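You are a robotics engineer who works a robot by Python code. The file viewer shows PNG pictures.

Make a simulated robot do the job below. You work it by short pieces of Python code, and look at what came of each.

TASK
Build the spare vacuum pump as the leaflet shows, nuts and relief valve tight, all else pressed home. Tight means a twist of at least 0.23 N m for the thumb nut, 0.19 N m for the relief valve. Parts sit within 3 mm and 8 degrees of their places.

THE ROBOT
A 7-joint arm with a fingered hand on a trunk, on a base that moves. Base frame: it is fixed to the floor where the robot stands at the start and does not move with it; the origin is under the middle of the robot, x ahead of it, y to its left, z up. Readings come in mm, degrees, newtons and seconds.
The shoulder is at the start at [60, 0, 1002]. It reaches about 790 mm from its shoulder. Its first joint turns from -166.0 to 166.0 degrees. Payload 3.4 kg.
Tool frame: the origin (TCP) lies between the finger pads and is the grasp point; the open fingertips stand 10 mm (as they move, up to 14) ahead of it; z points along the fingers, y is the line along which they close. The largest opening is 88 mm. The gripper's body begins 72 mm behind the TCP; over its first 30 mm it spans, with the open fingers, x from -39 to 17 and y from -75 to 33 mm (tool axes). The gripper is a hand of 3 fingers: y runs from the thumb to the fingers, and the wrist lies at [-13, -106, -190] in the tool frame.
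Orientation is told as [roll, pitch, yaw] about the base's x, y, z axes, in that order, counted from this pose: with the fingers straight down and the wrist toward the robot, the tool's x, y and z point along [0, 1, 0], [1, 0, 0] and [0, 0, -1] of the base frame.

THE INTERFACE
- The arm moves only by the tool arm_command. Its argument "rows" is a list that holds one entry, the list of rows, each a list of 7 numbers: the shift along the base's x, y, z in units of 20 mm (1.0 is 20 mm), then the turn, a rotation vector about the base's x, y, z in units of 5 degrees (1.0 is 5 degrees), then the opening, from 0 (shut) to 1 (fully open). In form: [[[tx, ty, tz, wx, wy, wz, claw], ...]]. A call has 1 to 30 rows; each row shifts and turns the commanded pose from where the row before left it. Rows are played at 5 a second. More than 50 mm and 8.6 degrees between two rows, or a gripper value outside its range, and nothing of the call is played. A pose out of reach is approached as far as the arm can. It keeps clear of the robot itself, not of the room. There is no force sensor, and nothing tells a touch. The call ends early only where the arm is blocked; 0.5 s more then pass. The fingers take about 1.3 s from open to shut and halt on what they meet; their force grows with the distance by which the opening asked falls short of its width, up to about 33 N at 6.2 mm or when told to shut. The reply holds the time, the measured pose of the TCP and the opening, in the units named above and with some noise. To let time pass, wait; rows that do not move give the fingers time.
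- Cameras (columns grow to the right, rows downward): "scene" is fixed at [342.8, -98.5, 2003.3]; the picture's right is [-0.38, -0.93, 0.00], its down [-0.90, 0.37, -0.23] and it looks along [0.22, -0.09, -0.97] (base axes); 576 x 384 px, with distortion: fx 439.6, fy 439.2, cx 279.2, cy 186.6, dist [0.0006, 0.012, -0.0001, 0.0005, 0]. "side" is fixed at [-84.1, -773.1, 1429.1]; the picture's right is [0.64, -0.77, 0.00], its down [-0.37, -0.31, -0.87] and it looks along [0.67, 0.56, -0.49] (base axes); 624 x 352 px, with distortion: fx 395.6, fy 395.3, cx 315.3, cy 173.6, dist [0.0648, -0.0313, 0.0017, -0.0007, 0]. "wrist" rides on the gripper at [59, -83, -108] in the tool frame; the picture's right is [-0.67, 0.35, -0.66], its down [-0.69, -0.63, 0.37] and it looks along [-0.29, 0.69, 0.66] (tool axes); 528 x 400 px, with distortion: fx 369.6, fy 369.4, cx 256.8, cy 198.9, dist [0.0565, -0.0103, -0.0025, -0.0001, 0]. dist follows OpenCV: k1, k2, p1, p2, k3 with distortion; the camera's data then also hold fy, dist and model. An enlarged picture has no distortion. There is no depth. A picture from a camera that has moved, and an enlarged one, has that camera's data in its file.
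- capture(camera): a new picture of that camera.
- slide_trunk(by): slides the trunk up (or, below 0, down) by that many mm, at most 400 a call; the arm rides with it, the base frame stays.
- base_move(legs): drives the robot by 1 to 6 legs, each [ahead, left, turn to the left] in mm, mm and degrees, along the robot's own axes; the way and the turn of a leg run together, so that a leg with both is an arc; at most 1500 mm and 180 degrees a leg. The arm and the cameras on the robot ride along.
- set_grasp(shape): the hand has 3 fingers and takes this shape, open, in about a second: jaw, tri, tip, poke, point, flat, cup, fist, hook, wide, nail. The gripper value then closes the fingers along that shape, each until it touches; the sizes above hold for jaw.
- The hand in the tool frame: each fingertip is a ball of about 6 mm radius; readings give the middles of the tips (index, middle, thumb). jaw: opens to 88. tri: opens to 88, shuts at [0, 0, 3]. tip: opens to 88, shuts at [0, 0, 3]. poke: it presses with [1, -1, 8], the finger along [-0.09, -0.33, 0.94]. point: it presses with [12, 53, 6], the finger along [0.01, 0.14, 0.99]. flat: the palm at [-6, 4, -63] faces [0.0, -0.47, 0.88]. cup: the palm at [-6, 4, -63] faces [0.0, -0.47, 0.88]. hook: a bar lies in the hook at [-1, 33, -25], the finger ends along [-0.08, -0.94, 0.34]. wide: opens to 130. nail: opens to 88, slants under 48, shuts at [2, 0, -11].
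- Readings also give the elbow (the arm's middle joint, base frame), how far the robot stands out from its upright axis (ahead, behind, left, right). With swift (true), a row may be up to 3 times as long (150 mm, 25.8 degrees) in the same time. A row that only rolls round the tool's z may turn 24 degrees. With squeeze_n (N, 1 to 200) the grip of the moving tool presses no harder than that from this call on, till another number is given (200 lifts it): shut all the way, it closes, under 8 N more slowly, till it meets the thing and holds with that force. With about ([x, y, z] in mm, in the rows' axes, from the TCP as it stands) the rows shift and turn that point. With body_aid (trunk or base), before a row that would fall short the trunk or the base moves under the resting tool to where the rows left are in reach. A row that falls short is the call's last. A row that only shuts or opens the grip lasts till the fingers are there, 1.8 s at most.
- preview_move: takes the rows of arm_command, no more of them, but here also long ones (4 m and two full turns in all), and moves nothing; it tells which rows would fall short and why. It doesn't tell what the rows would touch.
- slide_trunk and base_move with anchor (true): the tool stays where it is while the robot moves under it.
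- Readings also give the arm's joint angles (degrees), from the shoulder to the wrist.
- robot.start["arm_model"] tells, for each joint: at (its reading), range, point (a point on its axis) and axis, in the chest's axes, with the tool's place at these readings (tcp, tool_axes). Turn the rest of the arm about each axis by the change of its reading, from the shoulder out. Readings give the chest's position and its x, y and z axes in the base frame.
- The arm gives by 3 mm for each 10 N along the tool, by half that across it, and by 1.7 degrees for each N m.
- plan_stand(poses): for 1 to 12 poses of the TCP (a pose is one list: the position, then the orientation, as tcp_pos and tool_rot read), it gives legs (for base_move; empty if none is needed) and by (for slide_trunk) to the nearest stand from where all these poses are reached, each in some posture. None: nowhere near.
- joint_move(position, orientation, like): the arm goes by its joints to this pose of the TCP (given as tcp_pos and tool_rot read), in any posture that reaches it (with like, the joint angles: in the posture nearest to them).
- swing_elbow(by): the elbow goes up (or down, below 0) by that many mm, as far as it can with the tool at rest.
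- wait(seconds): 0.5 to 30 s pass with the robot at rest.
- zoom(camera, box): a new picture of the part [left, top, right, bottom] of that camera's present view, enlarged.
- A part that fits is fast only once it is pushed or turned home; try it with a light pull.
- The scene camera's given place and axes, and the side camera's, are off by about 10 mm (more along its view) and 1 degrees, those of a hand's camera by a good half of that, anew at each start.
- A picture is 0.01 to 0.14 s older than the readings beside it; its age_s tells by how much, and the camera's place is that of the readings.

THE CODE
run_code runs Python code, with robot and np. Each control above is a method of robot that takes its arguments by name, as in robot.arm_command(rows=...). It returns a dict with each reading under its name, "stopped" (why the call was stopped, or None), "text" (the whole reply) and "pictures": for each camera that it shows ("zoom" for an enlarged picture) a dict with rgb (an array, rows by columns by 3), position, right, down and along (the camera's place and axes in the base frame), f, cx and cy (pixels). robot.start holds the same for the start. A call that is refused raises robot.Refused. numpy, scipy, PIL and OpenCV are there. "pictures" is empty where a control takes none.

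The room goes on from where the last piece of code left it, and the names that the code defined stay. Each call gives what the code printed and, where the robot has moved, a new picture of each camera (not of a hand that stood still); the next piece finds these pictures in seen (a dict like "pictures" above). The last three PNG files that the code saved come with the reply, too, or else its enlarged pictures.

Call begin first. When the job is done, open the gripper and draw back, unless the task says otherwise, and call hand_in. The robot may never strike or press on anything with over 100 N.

Request:
begin()

```text
The code runs in /workdir/runs/start0.
time: 0.0
tcp_pos: [228.8, -312.9, 1211.9]
tool_rot: [0.0, 0.1, 0.1]
grip_width: 87.5
shape: jaw
fingertips: [[4.5, 49.1, 1.4], [-9.7, 49.7, 2.9], [-0.3, -50.3, 0.9]]
joint angles: [54.7, 4.7, -26.9, 65.0, 39.5, 101.1, -70.1]
elbow: [76.5, -52.2, 1261.0]
trunk travel left (down, up): [-475.0, 115.0]
robot x, y, heading: [-1.7, -0.6, -0.3]
stands out: [292.0, 245.0, 239.0, 371.0]
chest position: [-0.2, 0.2, 1001.2]
chest axes: [[1.0, 0.0, 0.0008], [0.0, 1.0, -0.0001], [-0.0008, 0.0001, 1.0]]
at 0 s; pictures: scene, wrist, side
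```

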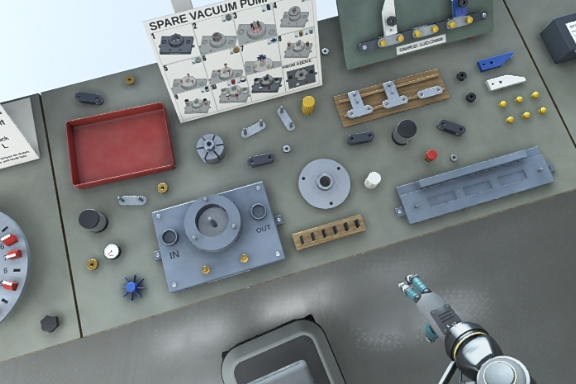

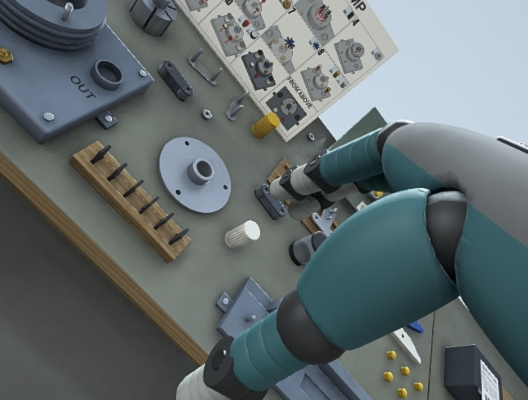

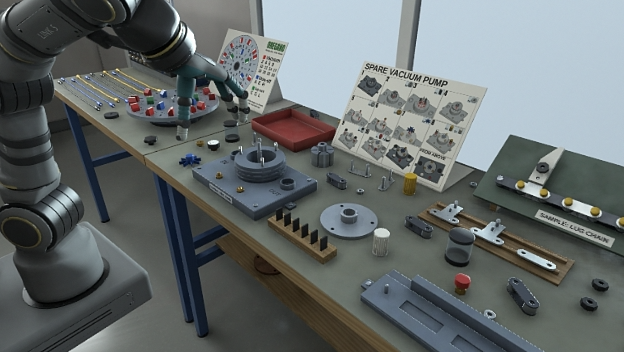

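```python
from PIL import Image
def sv(p,name,scale=1):
    im=Image.fromarray(p['rgb'] if isinstance(p,dict) else p)
    if scale!=1: im=im.resize((int(im.width*scale),int(im.height*scale)),Image.LANCZOS)
    im.save(name)
r=robot.zoom(camera='side',box=[330,55,490,195]); print(r['text']); z1=r['pictures']['zoom']; print(z1['rgb'].shape); sv(z1,'z1.png')
r=robot.zoom(camera='scene',box=[140,0,330,125]); z2=r['pictures']['zoom']; sv(z2,'z2.png')
print(robot.start.keys()); print(robot.start['arm_model'])
```

```text
2.51 times; it has an f, cx and cy of its own
(350, 624, 3)
dict_keys(['stopped', 'text', 'time', 'tcp_pos', 'tool_rot', 'grip_width', 'shape', 'fingertips', 'joint angles', 'elbow', 'trunk travel left (down, up)', 'robot x, y, heading', 'stands out', 'chest position', 'chest axes', 'pictures', 'arm_model'])
{'at': [54.74, 4.68, -26.85, 65.01, 39.5, 101.12, -70.09], 'range': [[-164.0, 164.0], [-84.0, 118.0], [-147.0, 147.0], [2.0, 147.0], [-164.0, 164.0], [-115.0, 115.0], [-172.0, 172.0]], 'point': [[60.7, -0.1, -153.2], [60.8, -0.1, 0.3], [64.5, -5.3, 78.2], [78.2, -51.2, 257.3], [92.6, -130.7, 324.6], [124.5, -325.6, 399.6], [166.6, -325.6, 343.6]], 'axis': [[-0.0008, 0.0001, -1.0], [0.8166, 0.5772, -0.0006], [0.0479, -0.0667, 0.9966], [0.9884, 0.1474, -0.0376], [0.1511, -0.9226, 0.355], [0.7514, 0.3405, 0.5651], [0.6011, 0.0, -0.7992]], 'slides': [False, False, False, False, False, False, False], 'tcp': [230.2, -312.9, 209.7], 'tool_axes': [[0.0, 1.0, 0.0], [1.0, 0.0, -0.0009], [-0.0009, 0.0, -1.0]]}
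at 0 s; pictures: z1.png, z2.png
```

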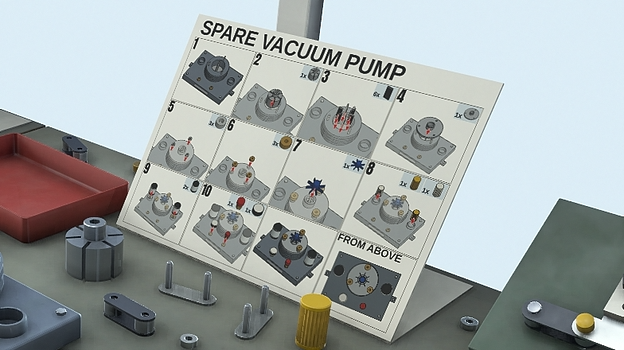

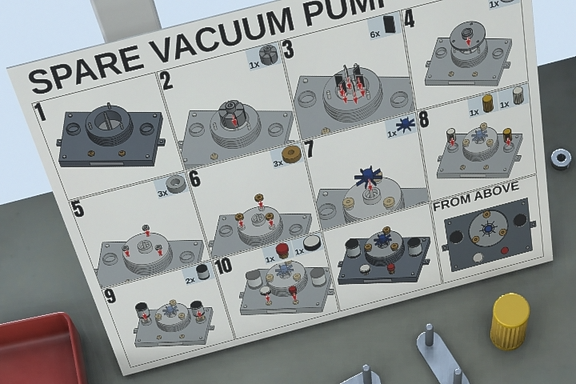

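```python
def zm(cam,box,name=None,scale=1):
    r=robot.zoom(camera=cam,box=[int(b) for b in box]); p=r['pictures']['zoom']
    if name: sv(p,name,scale)
    return p
zm('scene',[145,10,241,74],'z1.png',2)
zm('scene',[228,0,324,64],'z2.png',2)
zm('scene',[160,60,256,124],'z3.png',2)
```

```text
at 0 s; pictures: z1.png, z2.png, z3.png
```

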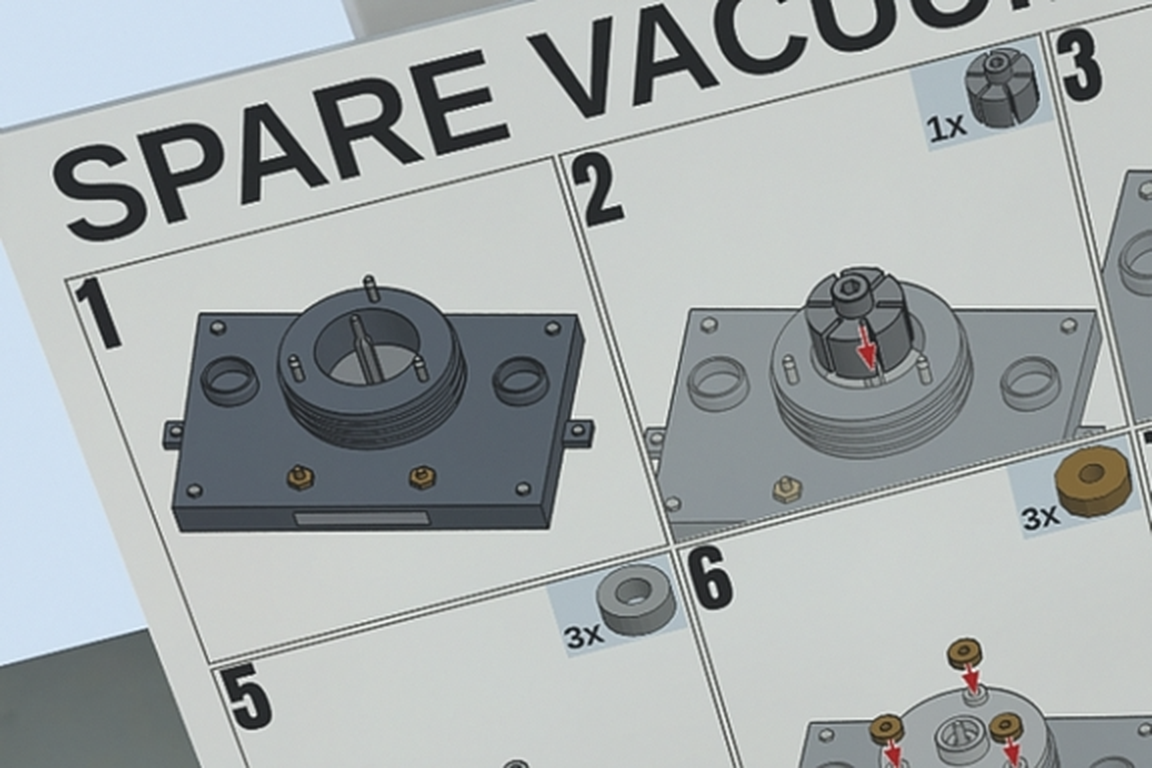

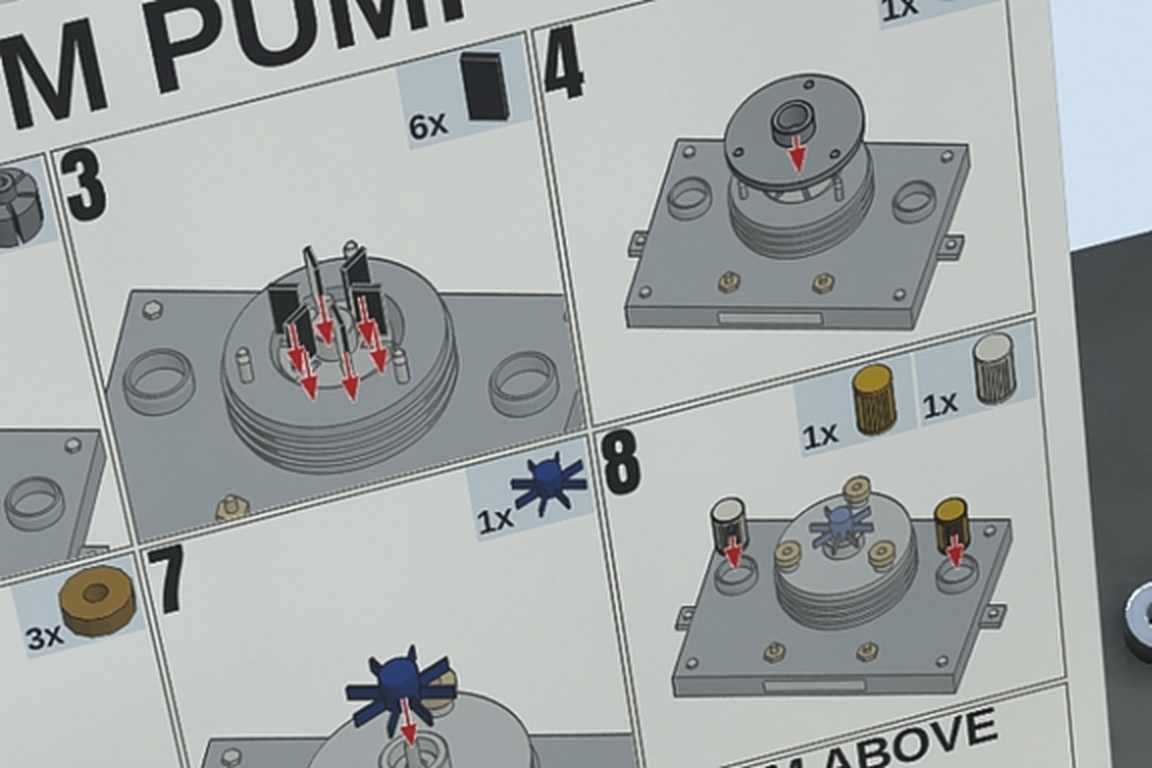

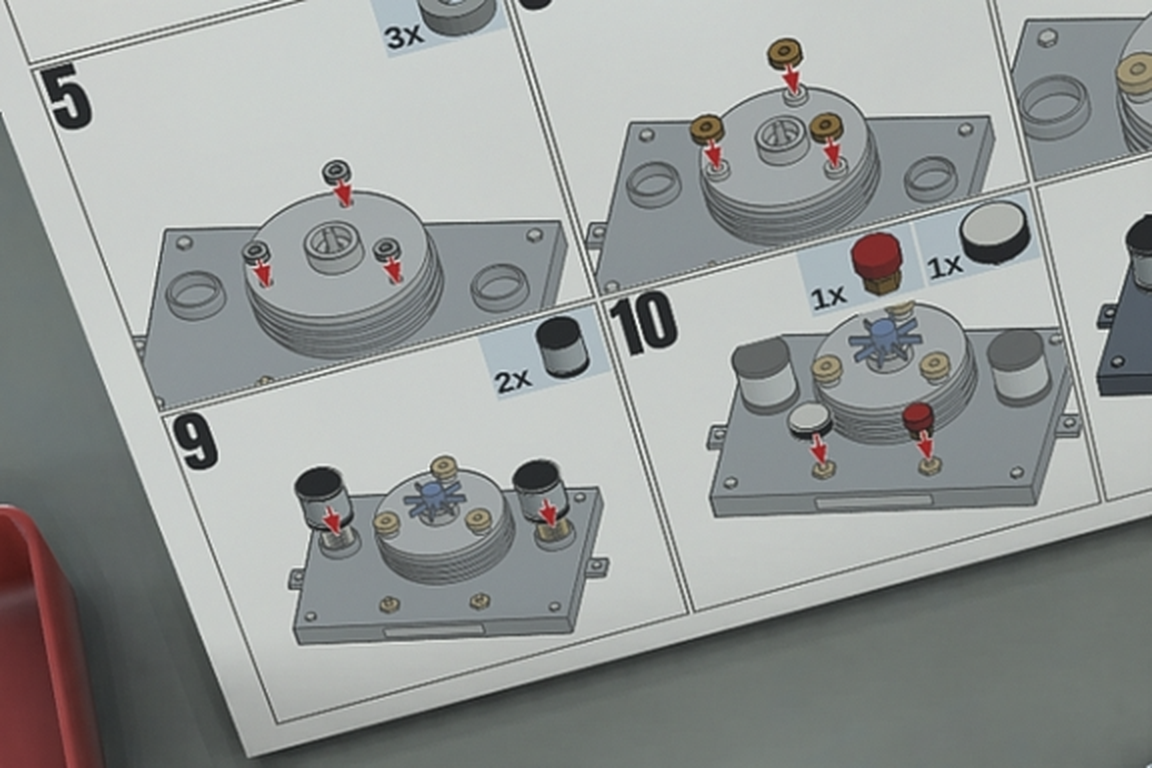

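```python
zm('scene',[235,38,331,102],'z1.png',2)
zm('scene',[140,175,290,295],'z2.png',2)
zm('scene',[60,170,195,310],'z3.png',2)
```

```text
at 0 s; pictures: z1.png, z2.png, z3.png
```

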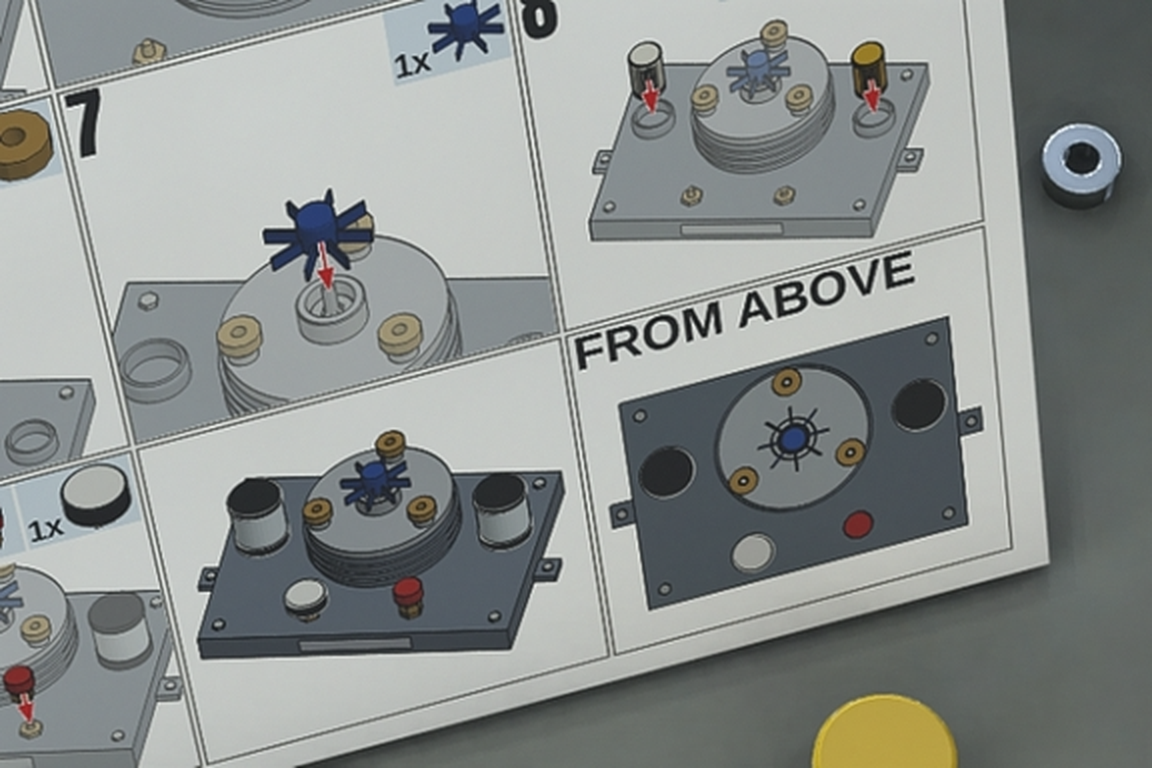

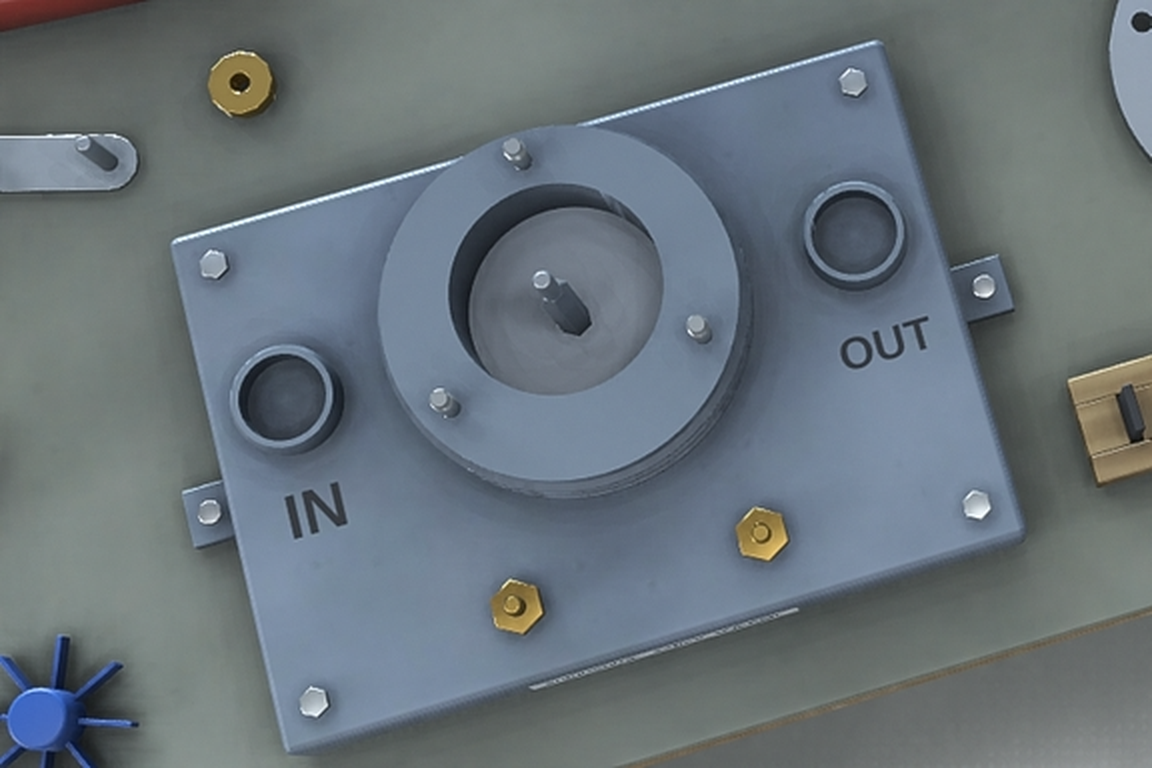

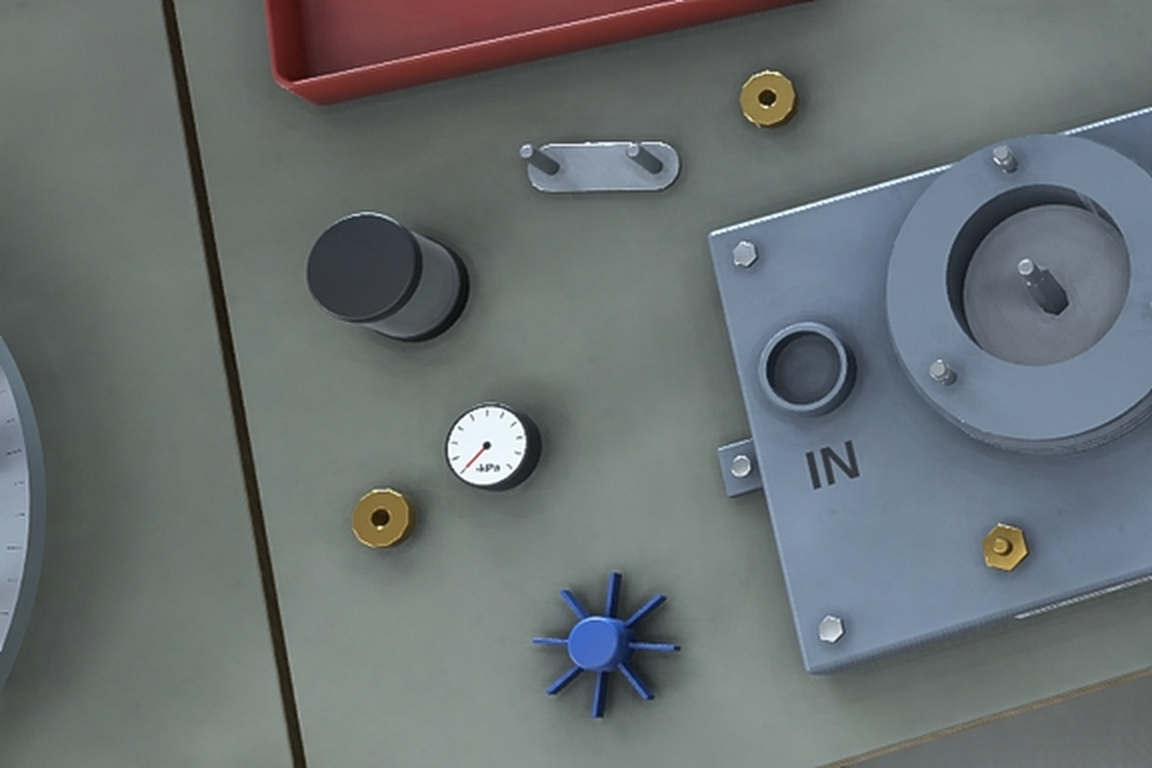

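```python
zm('scene',[185,90,335,190],'z1.png',2)
zm('scene',[280,150,400,260],'z2.png',2)
zm('scene',[370,50,520,180],'z3.png',2)
```

```text
at 0 s; pictures: z1.png, z2.png, z3.png
```

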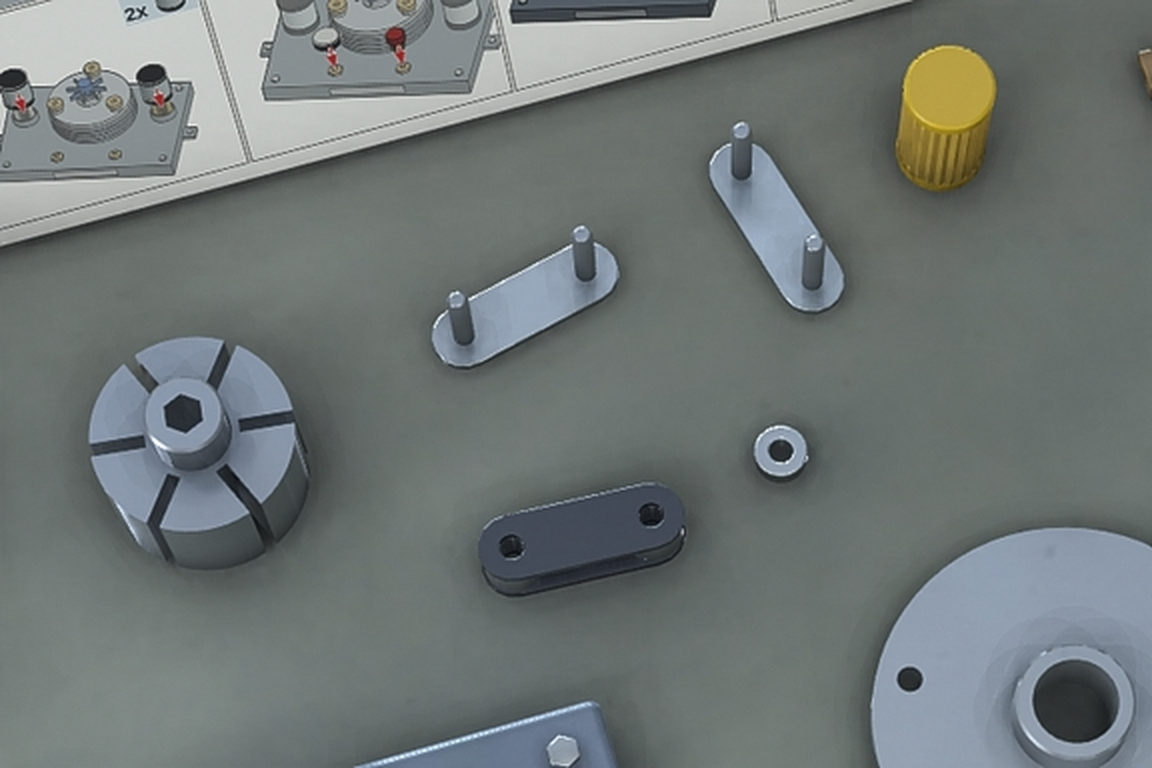

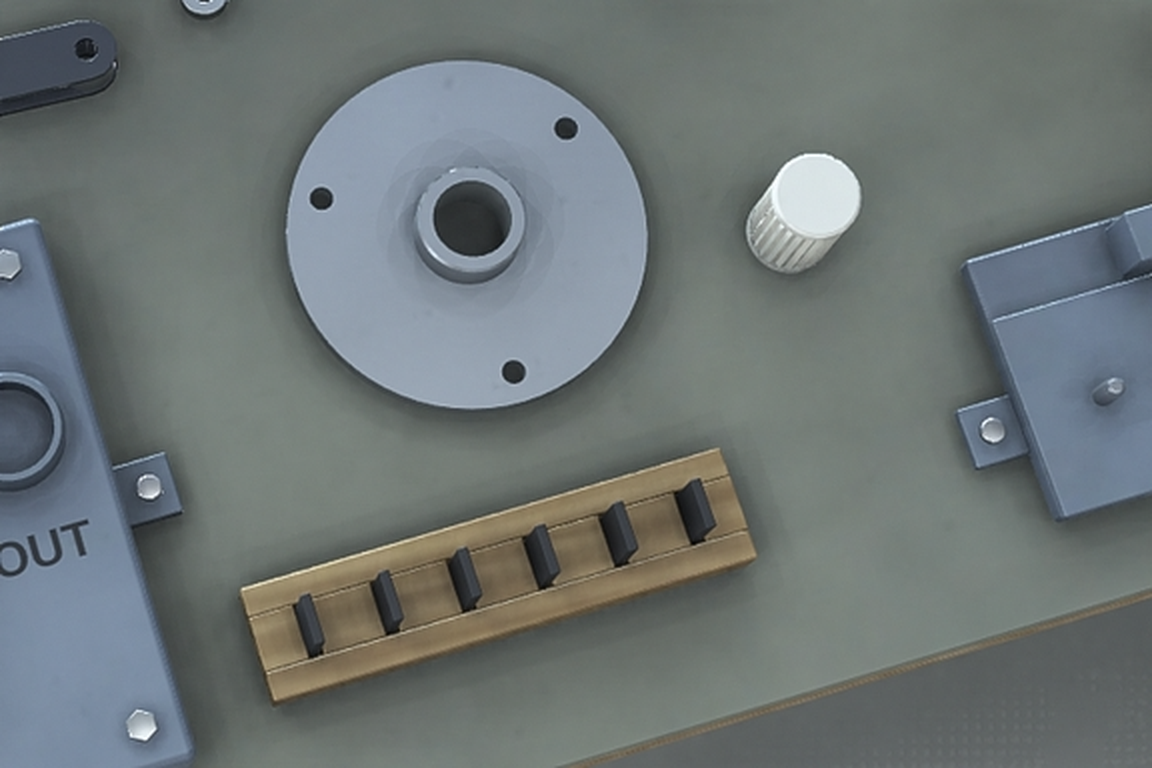

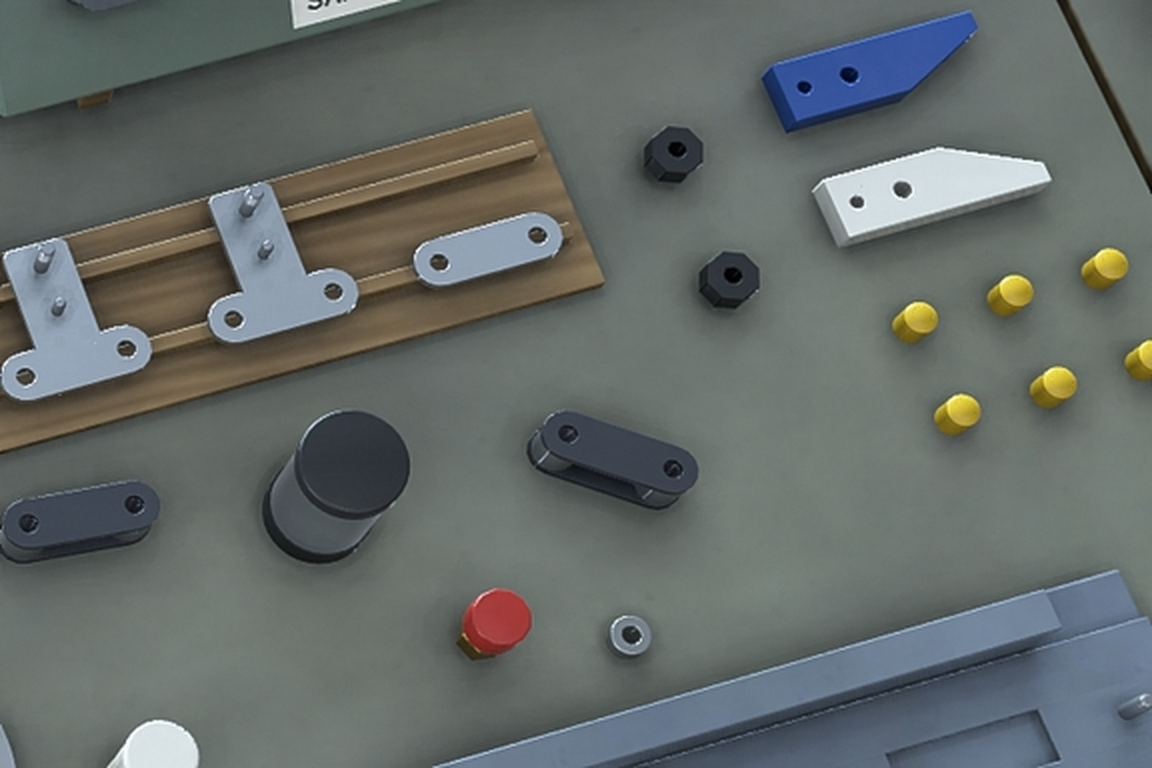

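```python
zm('side',[170,115,330,225],'z1.png',2)
zm('side',[260,180,400,270],'z2.png',2)
zm('side',[400,210,560,340],'z3.png',2)
```

```text
at 0 s; pictures: z1.png, z2.png, z3.png
```

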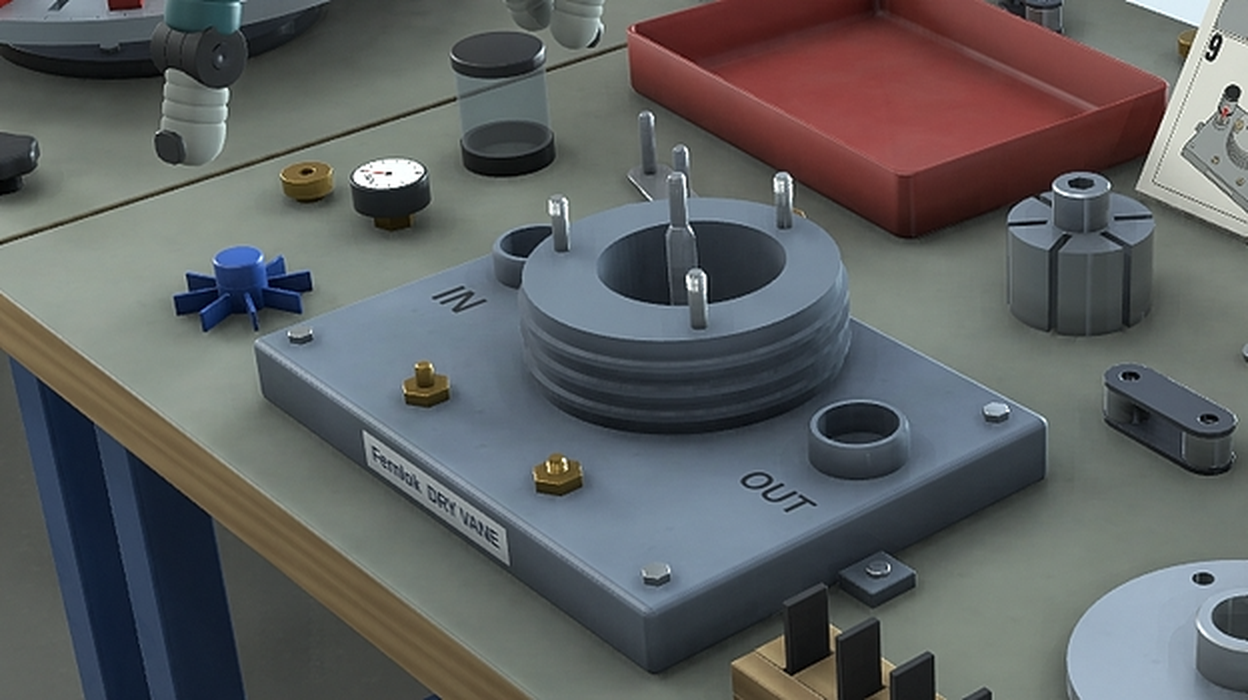

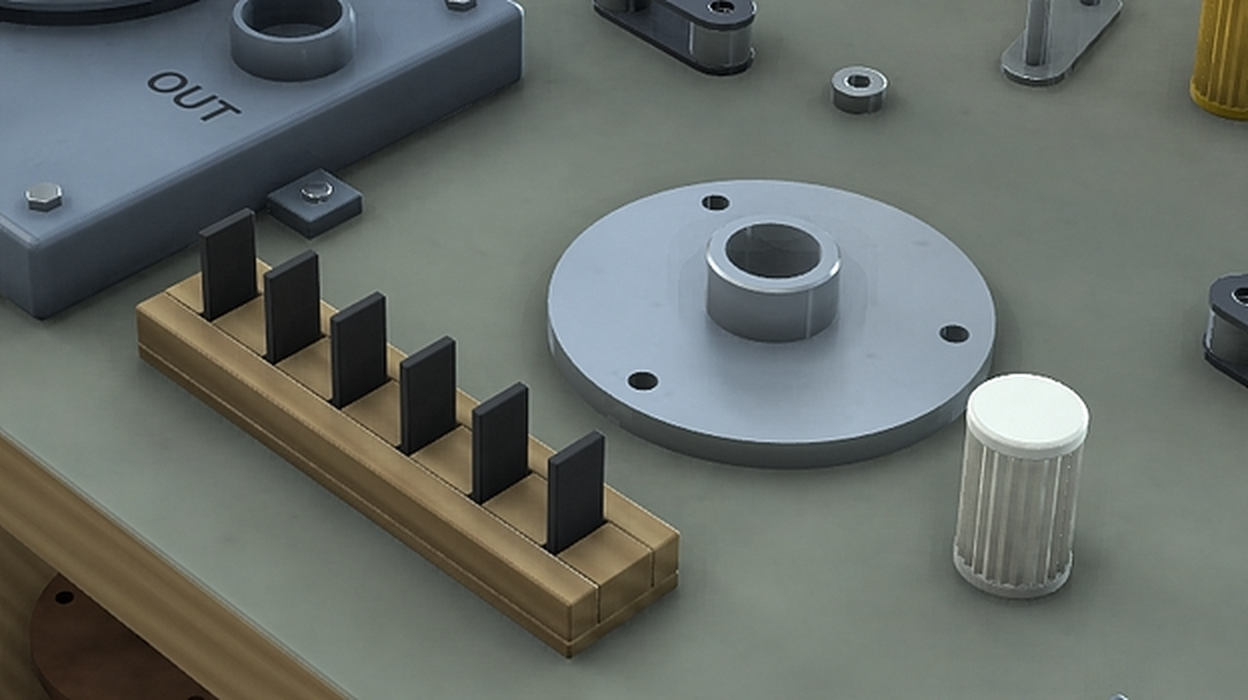

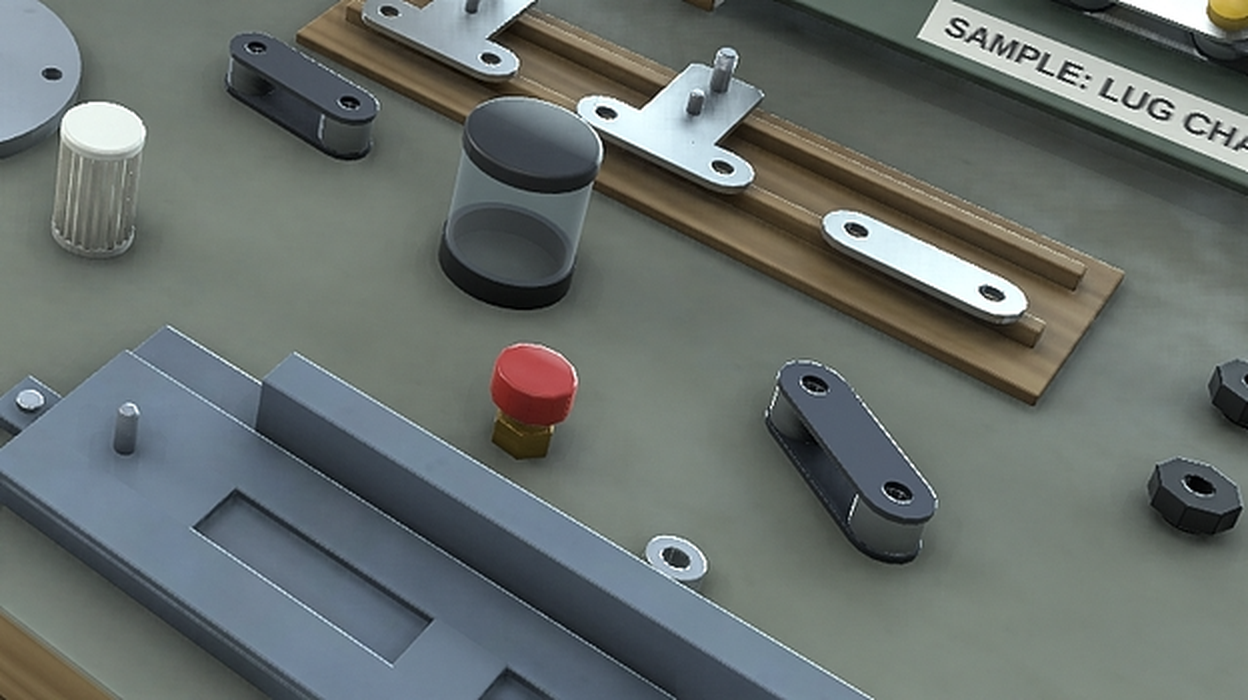

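```python
import time, cv2
from scipy.spatial.transform import Rotation as Rot
P0=robot.start['pictures']
for k,p in P0.items(): print(k,{a:(b if a!='rgb' else b.shape) for a,b in p.items()})
print({a:(b if a!='rgb' else b.shape) for a,b in z1.items()})
def ray(p,uv):
    f=p['f']; fy=p.get('fy',f)
    uv=np.array(uv,float)
    if p.get('dist') is not None and np.any(p['dist']):
        K=np.array([[f,0,p['cx']],[0,fy,p['cy']],[0,0,1.]])
        x,y=cv2.undistortPoints(uv.reshape(1,1,2),K,np.array(p['dist'],float)).ravel()
    else: x,y=(uv[0]-p['cx'])/f,(uv[1]-p['cy'])/fy
    d=x*np.array(p['right'])+y*np.array(p['down'])+np.array(p['along'])
    return np.array(p['position'],float),d/np.linalg.norm(d)
def tri(obs):
    A=np.zeros((3,3));b=np.zeros(3);rs=[ray(p,uv) for p,uv in obs]
    for o,d in rs:
        M=np.eye(3)-np.outer(d,d);A+=M;b+=M@o
    X=np.linalg.solve(A,b)
    return X,[round(float(np.linalg.norm(np.cross(X-o,d))),2) for o,d in rs]
def onz(p,uv,z):
    o,d=ray(p,uv); return o+d*(z-o[2])/d[2]
S=P0['scene'];D=P0['side']
for n,a,b in [('rotor',(208.8,143.7),(322,143.5)),('cover',(329,172.7),(347,212)),('white',(365,170),(381,232)),('yellow',(308.6,101.5),(411,175)),('red',(432,155),(463,279)),('shaft',(212,218.5),(259,143)),('gauge',(111,251),(213,143)),('fan',(132,287),(189,156))]:
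    print(n,tri([(S,a),(D,b)]))
```

```text
scene {'position': array([ 342.8,  -98.5, 2003.3]), 'right': array([-0.3755, -0.9268,  0.    ]), 'down': array([-0.9012,  0.3651, -0.2335]), 'along': array([ 0.2164, -0.0877, -0.9723]), 'f': 439.6, 'cx': 279.2, 'cy': 186.6, 'fy': 439.2, 'dist': array([ 0.0006,  0.012 , -0.0001,  0.0005,  0.    ]), 'model': 'radial', 'age_s': 0.115, 'rgb': (384, 576, 3)}
wrist {'position': array([ 143.9, -254.8, 1320.5]), 'right': array([ 0.3479, -0.6697,  0.6561]), 'down': array([-0.6293, -0.6856, -0.3661]), 'along': array([ 0.6949, -0.2855, -0.66  ]), 'f': 369.6, 'cx': 256.8, 'cy': 198.9, 'fy': 369.4, 'dist': array([ 0.0565, -0.0103, -0.0025, -0.0001,  0.    ]), 'model': 'radial', 'age_s': 0.115, 'rgb': (400, 528, 3)}
side {'position': array([ -84.1, -773.1, 1429.1]), 'right': array([ 0.6371, -0.7708,  0.    ]), 'down': array([-0.3749, -0.3098, -0.8738]), 'along': array([ 0.6735,  0.5566, -0.4864]), 'f': 395.6, 'cx': 315.3, 'cy': 173.6, 'fy': 395.3, 'dist': array([ 0.0648, -0.0313,  0.0017, -0.0007,  0.    ]), 'model': 'radial', 'age_s': 0.123, 'rgb': (352, 624, 3)}
{'position': array([ -84.1, -773.1, 1429.1]), 'right': array([ 0.6371, -0.7708,  0.    ]), 'down': array([-0.3749, -0.3098, -0.8738]), 'along': array([ 0.6735,  0.5566, -0.4864]), 'f': 992.5, 'cx': 76.7, 'cy': 296.4, 'age_s': 0.123, 'rgb': (350, 624, 3)}
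rotor (array([769.43040071, -78.41028701, 918.09598043]), [12.7, 12.7])
cover (array([ 574.47557205, -332.37868775,  885.62971923]), [3.68, 3.68])
white (array([ 552.30435167, -430.61863921,  883.87388412]), [5.19, 5.19])
yellow (array([ 786.13463874, -370.68621912,  903.84764597]), [13.16, 13.16])
red (array([ 526.36665065, -620.44297847,  879.94502795]), [10.38, 10.38])
shaft (array([567.93935855, -21.52817688, 975.81377686]), [10.92, 10.92])
gauge (array([607.68550873, 250.973439  , 882.22143459]), [13.32, 13.32])
fan (array([501.95617357, 229.23813459, 882.66392101]), [12.4, 12.4])
at 0 s; pictures: none, as the robot has not moved
```

```python
R0=np.array([[0,1,0],[1,0,0],[0,0,-1.]]).T
def RM(rpy): return Rot.from_euler('xyz',rpy,degrees=True).as_matrix()@R0
def RPY(R): return Rot.from_matrix(R@R0.T).as_euler('xyz',degrees=True)
np.set_printoptions(precision=2,suppress=True,linewidth=160)
for i in range(4):
    r=robot.wait(seconds=0.5); print(r['tcp_pos'],r['tool_rot'],r['robot x, y, heading'],r['joint angles'],r['chest position'])
print(r['text'])
for i in range(3):
    r=robot.capture(camera='wrist'); p=r['pictures']['wrist']; print(p['position'],np.round(p['along'],4).tolist())
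print(r.keys(), r['text'])
for n,uv in dict(edgeL=(80,341),edgeR=(576,186),nut1=(163,187),nut2=(92,264),nut3=(130,80),sp1=(287,149),sp2=(454,157),sp3=(325,51),bowl1=(96,222),bowl2=(401,135),leafL=(181,123),leafR=(322,85)).items():
    print(n,onz(S,uv,860))
for ps in [[[560,-20,1000,0,0,0]],[[560,-20,900,0,0,0],[770,-70,900,0,0,0]],[[950,130,870,0,0,0]],[[520,-670,870,0,0,-45]],[[900,-460,870,0,0,-30]]]:
    print(robot.plan_stand(poses=ps)['text'])
```

```text
[228.7, -313.2, 1211.8] [0.0, 0.0, 0.1] [-1.7, -0.6, -0.3] [54.8, 4.7, -26.9, 65.0, 39.6, 101.1, -70.1] [-0.2, 0.2, 1001.2]
[228.8, -313.2, 1211.8] [0.0, 0.0, 0.1] [-1.7, -0.6, -0.3] [54.8, 4.7, -26.9, 65.0, 39.6, 101.1, -70.2] [-0.2, 0.2, 1001.2]
[228.8, -313.2, 1211.8] [0.0, 0.0, 0.1] [-1.7, -0.6, -0.3] [54.8, 4.7, -26.9, 65.0, 39.6, 101.1, -70.1] [-0.2, 0.2, 1001.2]
[228.8, -313.2, 1211.8] [0.0, 0.0, 0.1] [-1.7, -0.6, -0.3] [54.8, 4.7, -26.9, 65.0, 39.6, 101.1, -70.1] [-0.2, 0.2, 1001.2]
time: 2.0
tcp_pos: [228.8, -313.2, 1211.8]
tool_rot: [0.0, 0.0, 0.1]
grip_width: 87.5
shape: jaw
fingertips: [[4.5, 49.1, 1.4], [-9.7, 49.7, 2.9], [-0.3, -50.3, 0.9]]
joint angles: [54.8, 4.7, -26.9, 65.0, 39.6, 101.1, -70.1]
elbow: [76.5, -52.2, 1261.0]
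trunk travel left (down, up): [-475.0, 115.0]
robot x, y, heading: [-1.7, -0.6, -0.3]
stands out: [292.0, 245.0, 239.0, 371.0]
chest position: [-0.2, 0.2, 1001.2]
chest axes: [[1.0, 0.0, 0.0008], [0.0, 1.0, -0.0001], [-0.0008, 0.0001, 1.0]]
[ 143.8 -255.1 1320.3] [0.6954, -0.2855, -0.6594]
[ 143.8 -255.1 1320.3] [0.6954, -0.2855, -0.6594]
[ 143.8 -255.1 1320.3] [0.6954, -0.2855, -0.6594]
dict_keys(['stopped', 'text', 'taken', 'pictures']) taken
edgeL [418.61 400.6  860.  ]
edgeR [ 301.64 -935.5   860.  ]
nut1 [712.95  86.88 860.  ]
nut2 [588.18 320.4  860.  ]
nut3 [1045.2    74.17  860.  ]
sp1 [ 687.22 -261.05  860.  ]
sp2 [ 495.68 -672.71  860.  ]
sp3 [ 921.21 -475.5   860.  ]
bowl1 [689.16 279.89 860.  ]
bowl2 [ 606.88 -567.01  860.  ]
leafL [867.63 -17.47 860.  ]
leafR [ 826.22 -425.1   860.  ]
legs: []
by: 0.0
legs: [[150.0, -75.0, 0.0]]
by: 0.0
legs: [[375.0, 0.0, 0.0]]
by: -100.0
legs: [[150.0, -225.0, 0.0]]
by: 0.0
legs: [[375.0, -225.0, 0.0]]
by: -100.0
at 2 s; pictures: scene, wrist, side
```

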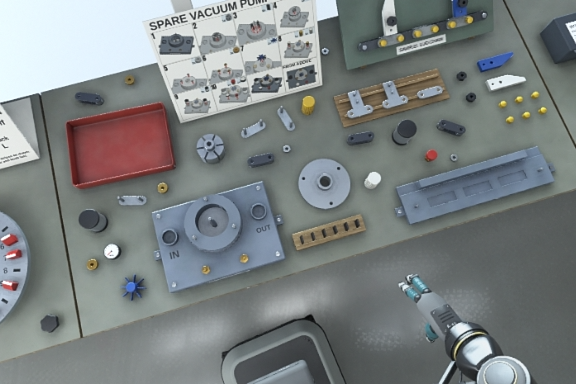

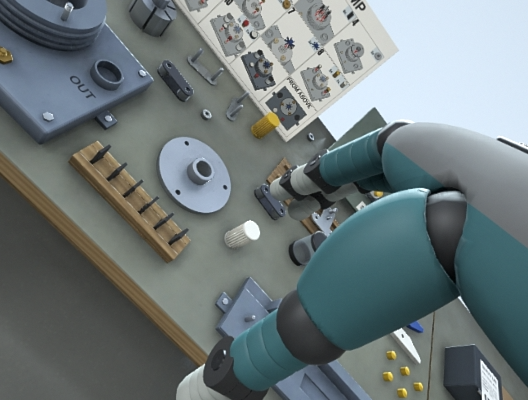

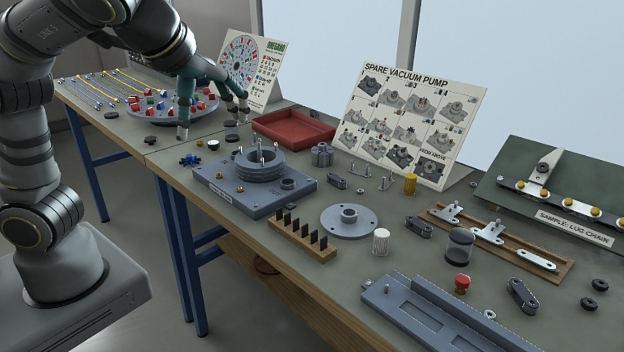

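```python
zm('scene',[40,50,200,160],'z1.png',2)
zm('side',[0,100,400,352],'z2.png',2)
zm('scene',[150,250,450,384],'z3.png',2)
```

```text
at 2 s; pictures: z1.png, z2.png, z3.png
```

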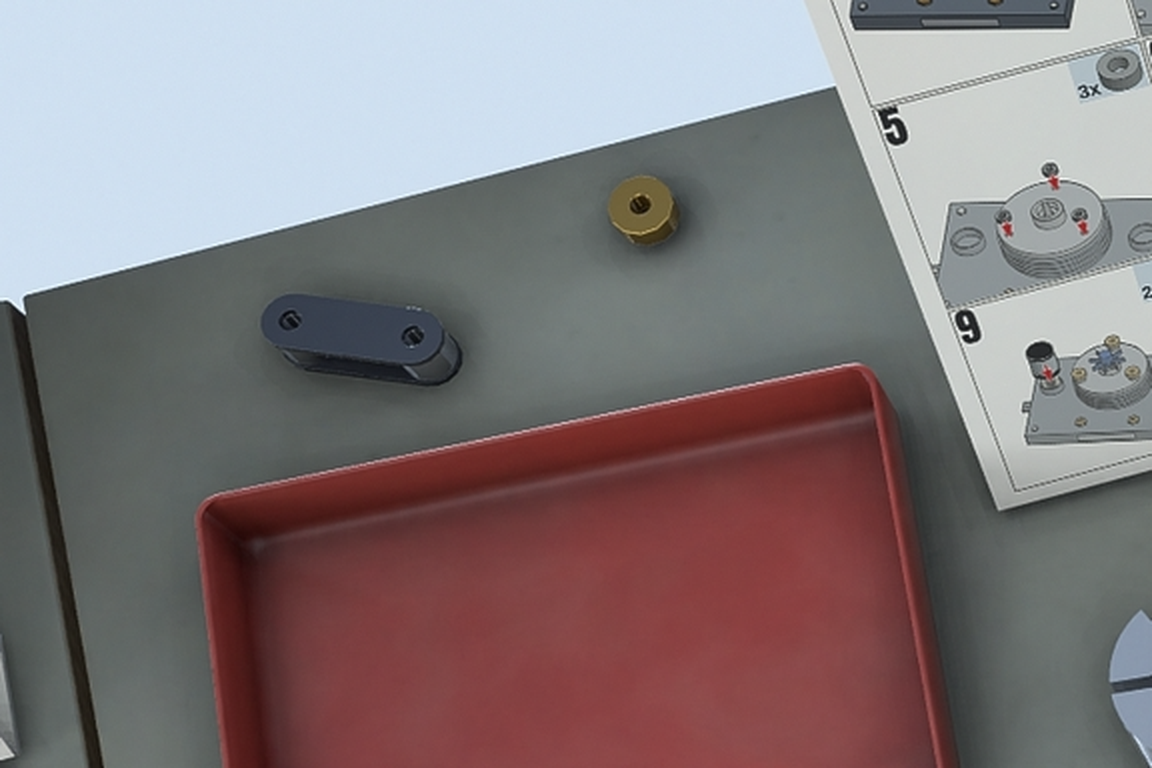

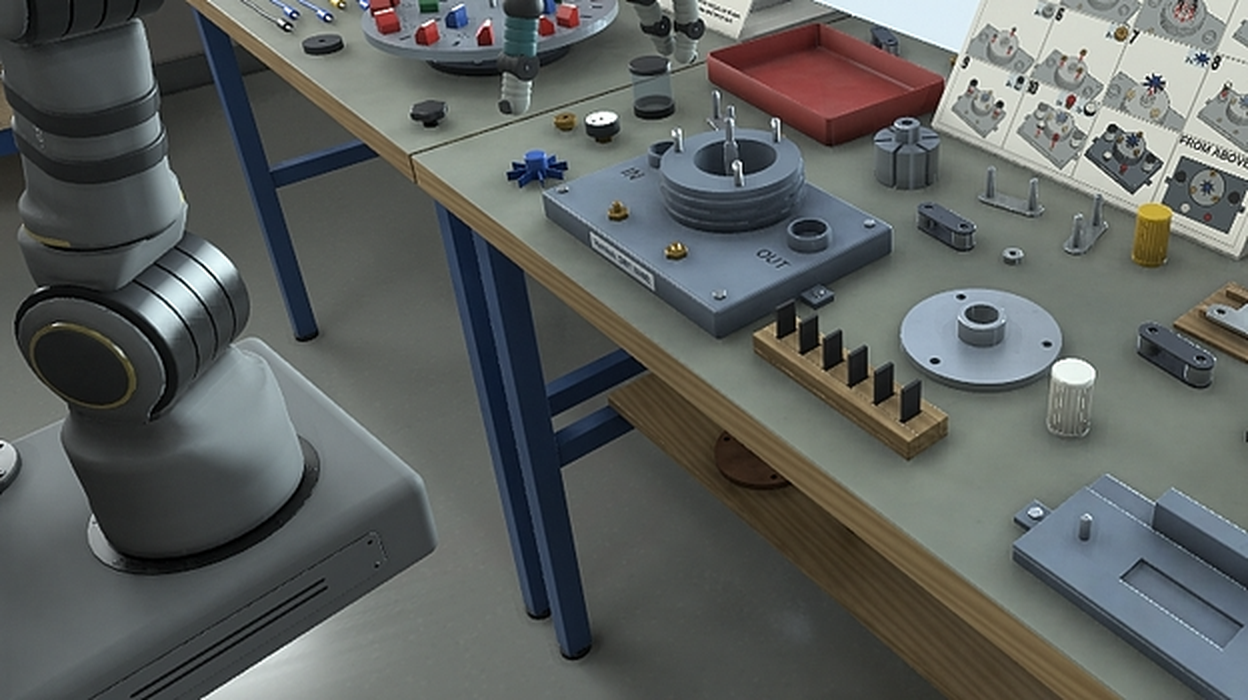

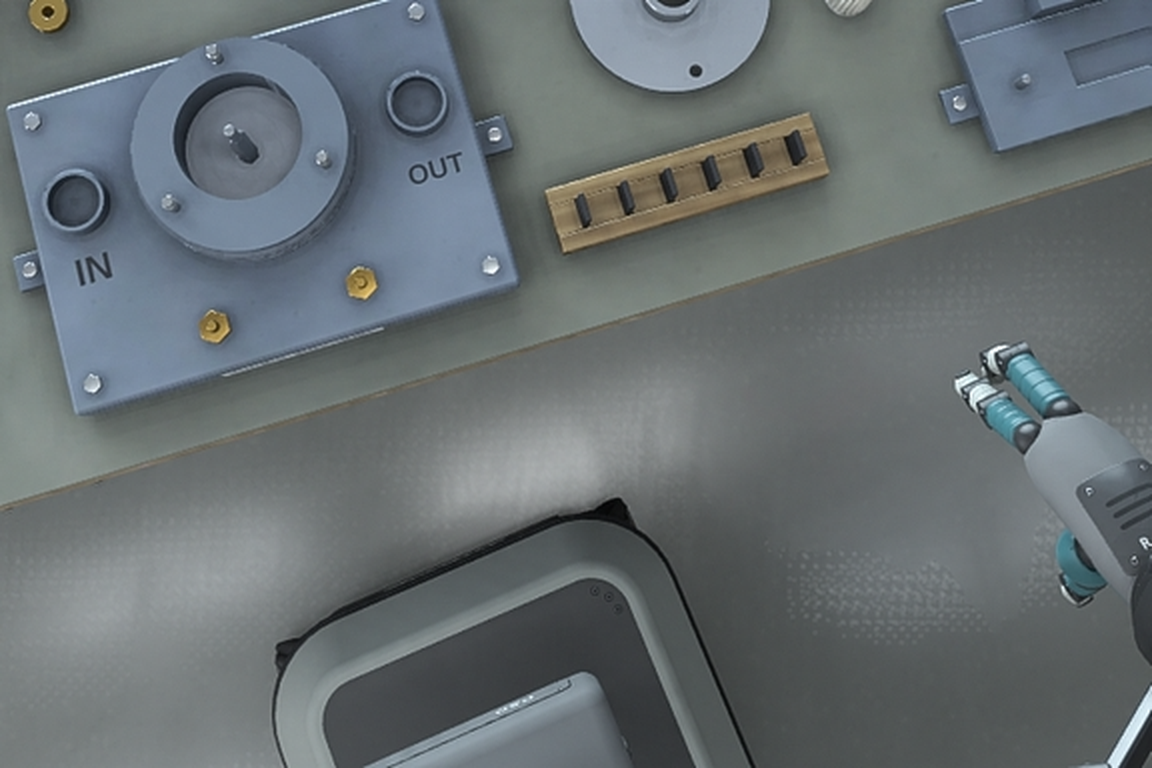

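```python
import pickle,os
st=dict(pos=np.array([228.8,-313.0,1211.9]),R=RM([0,0,0]),g=1.0,r=None)
def meas(r=None):
    r=r or st['r']; return np.array(r['tcp_pos'],float),RM(r['tool_rot'])
def rep(r=None,tag=''):
    r=r or st['r']; p,R=meas(r)
    e=p-st['pos']; er=Rot.from_matrix(R@st['R'].T).as_rotvec(degrees=True)
    print(tag,'t',r['time'],'pos',p,'rot',r['tool_rot'],'err',e,er,'w',r['grip_width'],'J',np.round(r['joint angles']).astype(int).tolist(),'stop',r['stopped'])
def mkrows(p0,Ra,p1,Rb,g,step=30,astep=7,nmin=1):
    d=np.array(p1,float)-p0; w=Rot.from_matrix(Rb@Ra.T).as_rotvec(degrees=True)
    n=max(nmin,int(np.ceil(np.linalg.norm(d)/step-1e-9)),int(np.ceil(np.linalg.norm(w)/astep-1e-9)))
    return [list(map(float,list(d/n/20)+list(w/n/5)+[g])) for i in range(n)]
def play(rows,**kw):
    r=None
    for i in range(0,len(rows),30):
        ch=rows[i:i+30]
        r=robot.arm_command(rows=[ch],**kw); st['r']=r
        for row in ch:
            st['pos']=st['pos']+np.array(row[:3])*20
            st['R']=Rot.from_rotvec(np.array(row[3:6])*5,degrees=True).as_matrix()@st['R']
            st['g']=row[6]
        if r['stopped']:
            print('STOPPED',r['stopped']); print(r['text']); st['pos'],st['R']=meas(r); raise RuntimeError('stopped')
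    return r
def move(p=None,rot=None,g=None,step=30,astep=7,nmin=1,quiet=False,**kw):
    p=st['pos'] if p is None else np.array(p,float)
    R=st['R'] if rot is None else (np.array(rot) if np.ndim(rot)==2 else RM(rot))
    g=st['g'] if g is None else g
    r=play(mkrows(st['pos'],st['R'],p,R,g,step,astep,nmin),**kw)
    if not quiet: rep(r)
    return r
def prev(p,rot):
    R=np.array(rot) if np.ndim(rot)==2 else RM(rot)
    rows=mkrows(st['pos'],st['R'],p,R,st['g'],60,15)
    return robot.preview_move(rows=[rows])['text']
print(prev([450,-20,1120],[0,0,0]))
r=move([450,-20,1120],[0,0,0]); print(r['text'])
```

```text
every row is in reach
fingertips at the last pose, as now bent (base frame): [[500.0, -15.0, 1118.0], [501.0, -29.0, 1117.0], [401.0, -20.0, 1119.0]]
 t 5.9 pos [ 452.3  -19.6 1119.7] rot [0.0, 0.0, 0.1] err [ 2.3  0.4 -0.3] [0.  0.  0.1] w 87.6 J [33, -13, 22, 100, 13, 56, -14] stop None
time: 5.9
tcp_pos: [452.3, -19.6, 1119.7]
tool_rot: [0.0, 0.0, 0.1]
grip_width: 87.6
shape: jaw
fingertips: [[4.5, 49.1, 1.4], [-9.7, 49.7, 2.9], [-0.3, -50.3, 0.9]]
joint angles: [33.2, -13.3, 21.9, 100.1, 13.4, 56.1, -14.1]
elbow: [40.8, 27.2, 1267.3]
joints allow a turn about the tool's z of: [100.0, -100.0]
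trunk travel left (down, up): [-475.0, 115.0]
robot x, y, heading: [-1.7, -0.6, -0.3]
stands out: [515.0, 245.0, 240.0, 237.0]
chest position: [0.1, 0.6, 1001.2]
chest axes: [[1.0, 0.0, 0.0005], [0.0, 1.0, -0.0005], [-0.0005, 0.0005, 1.0]]
at 6 s; pictures: scene, wrist, side
```

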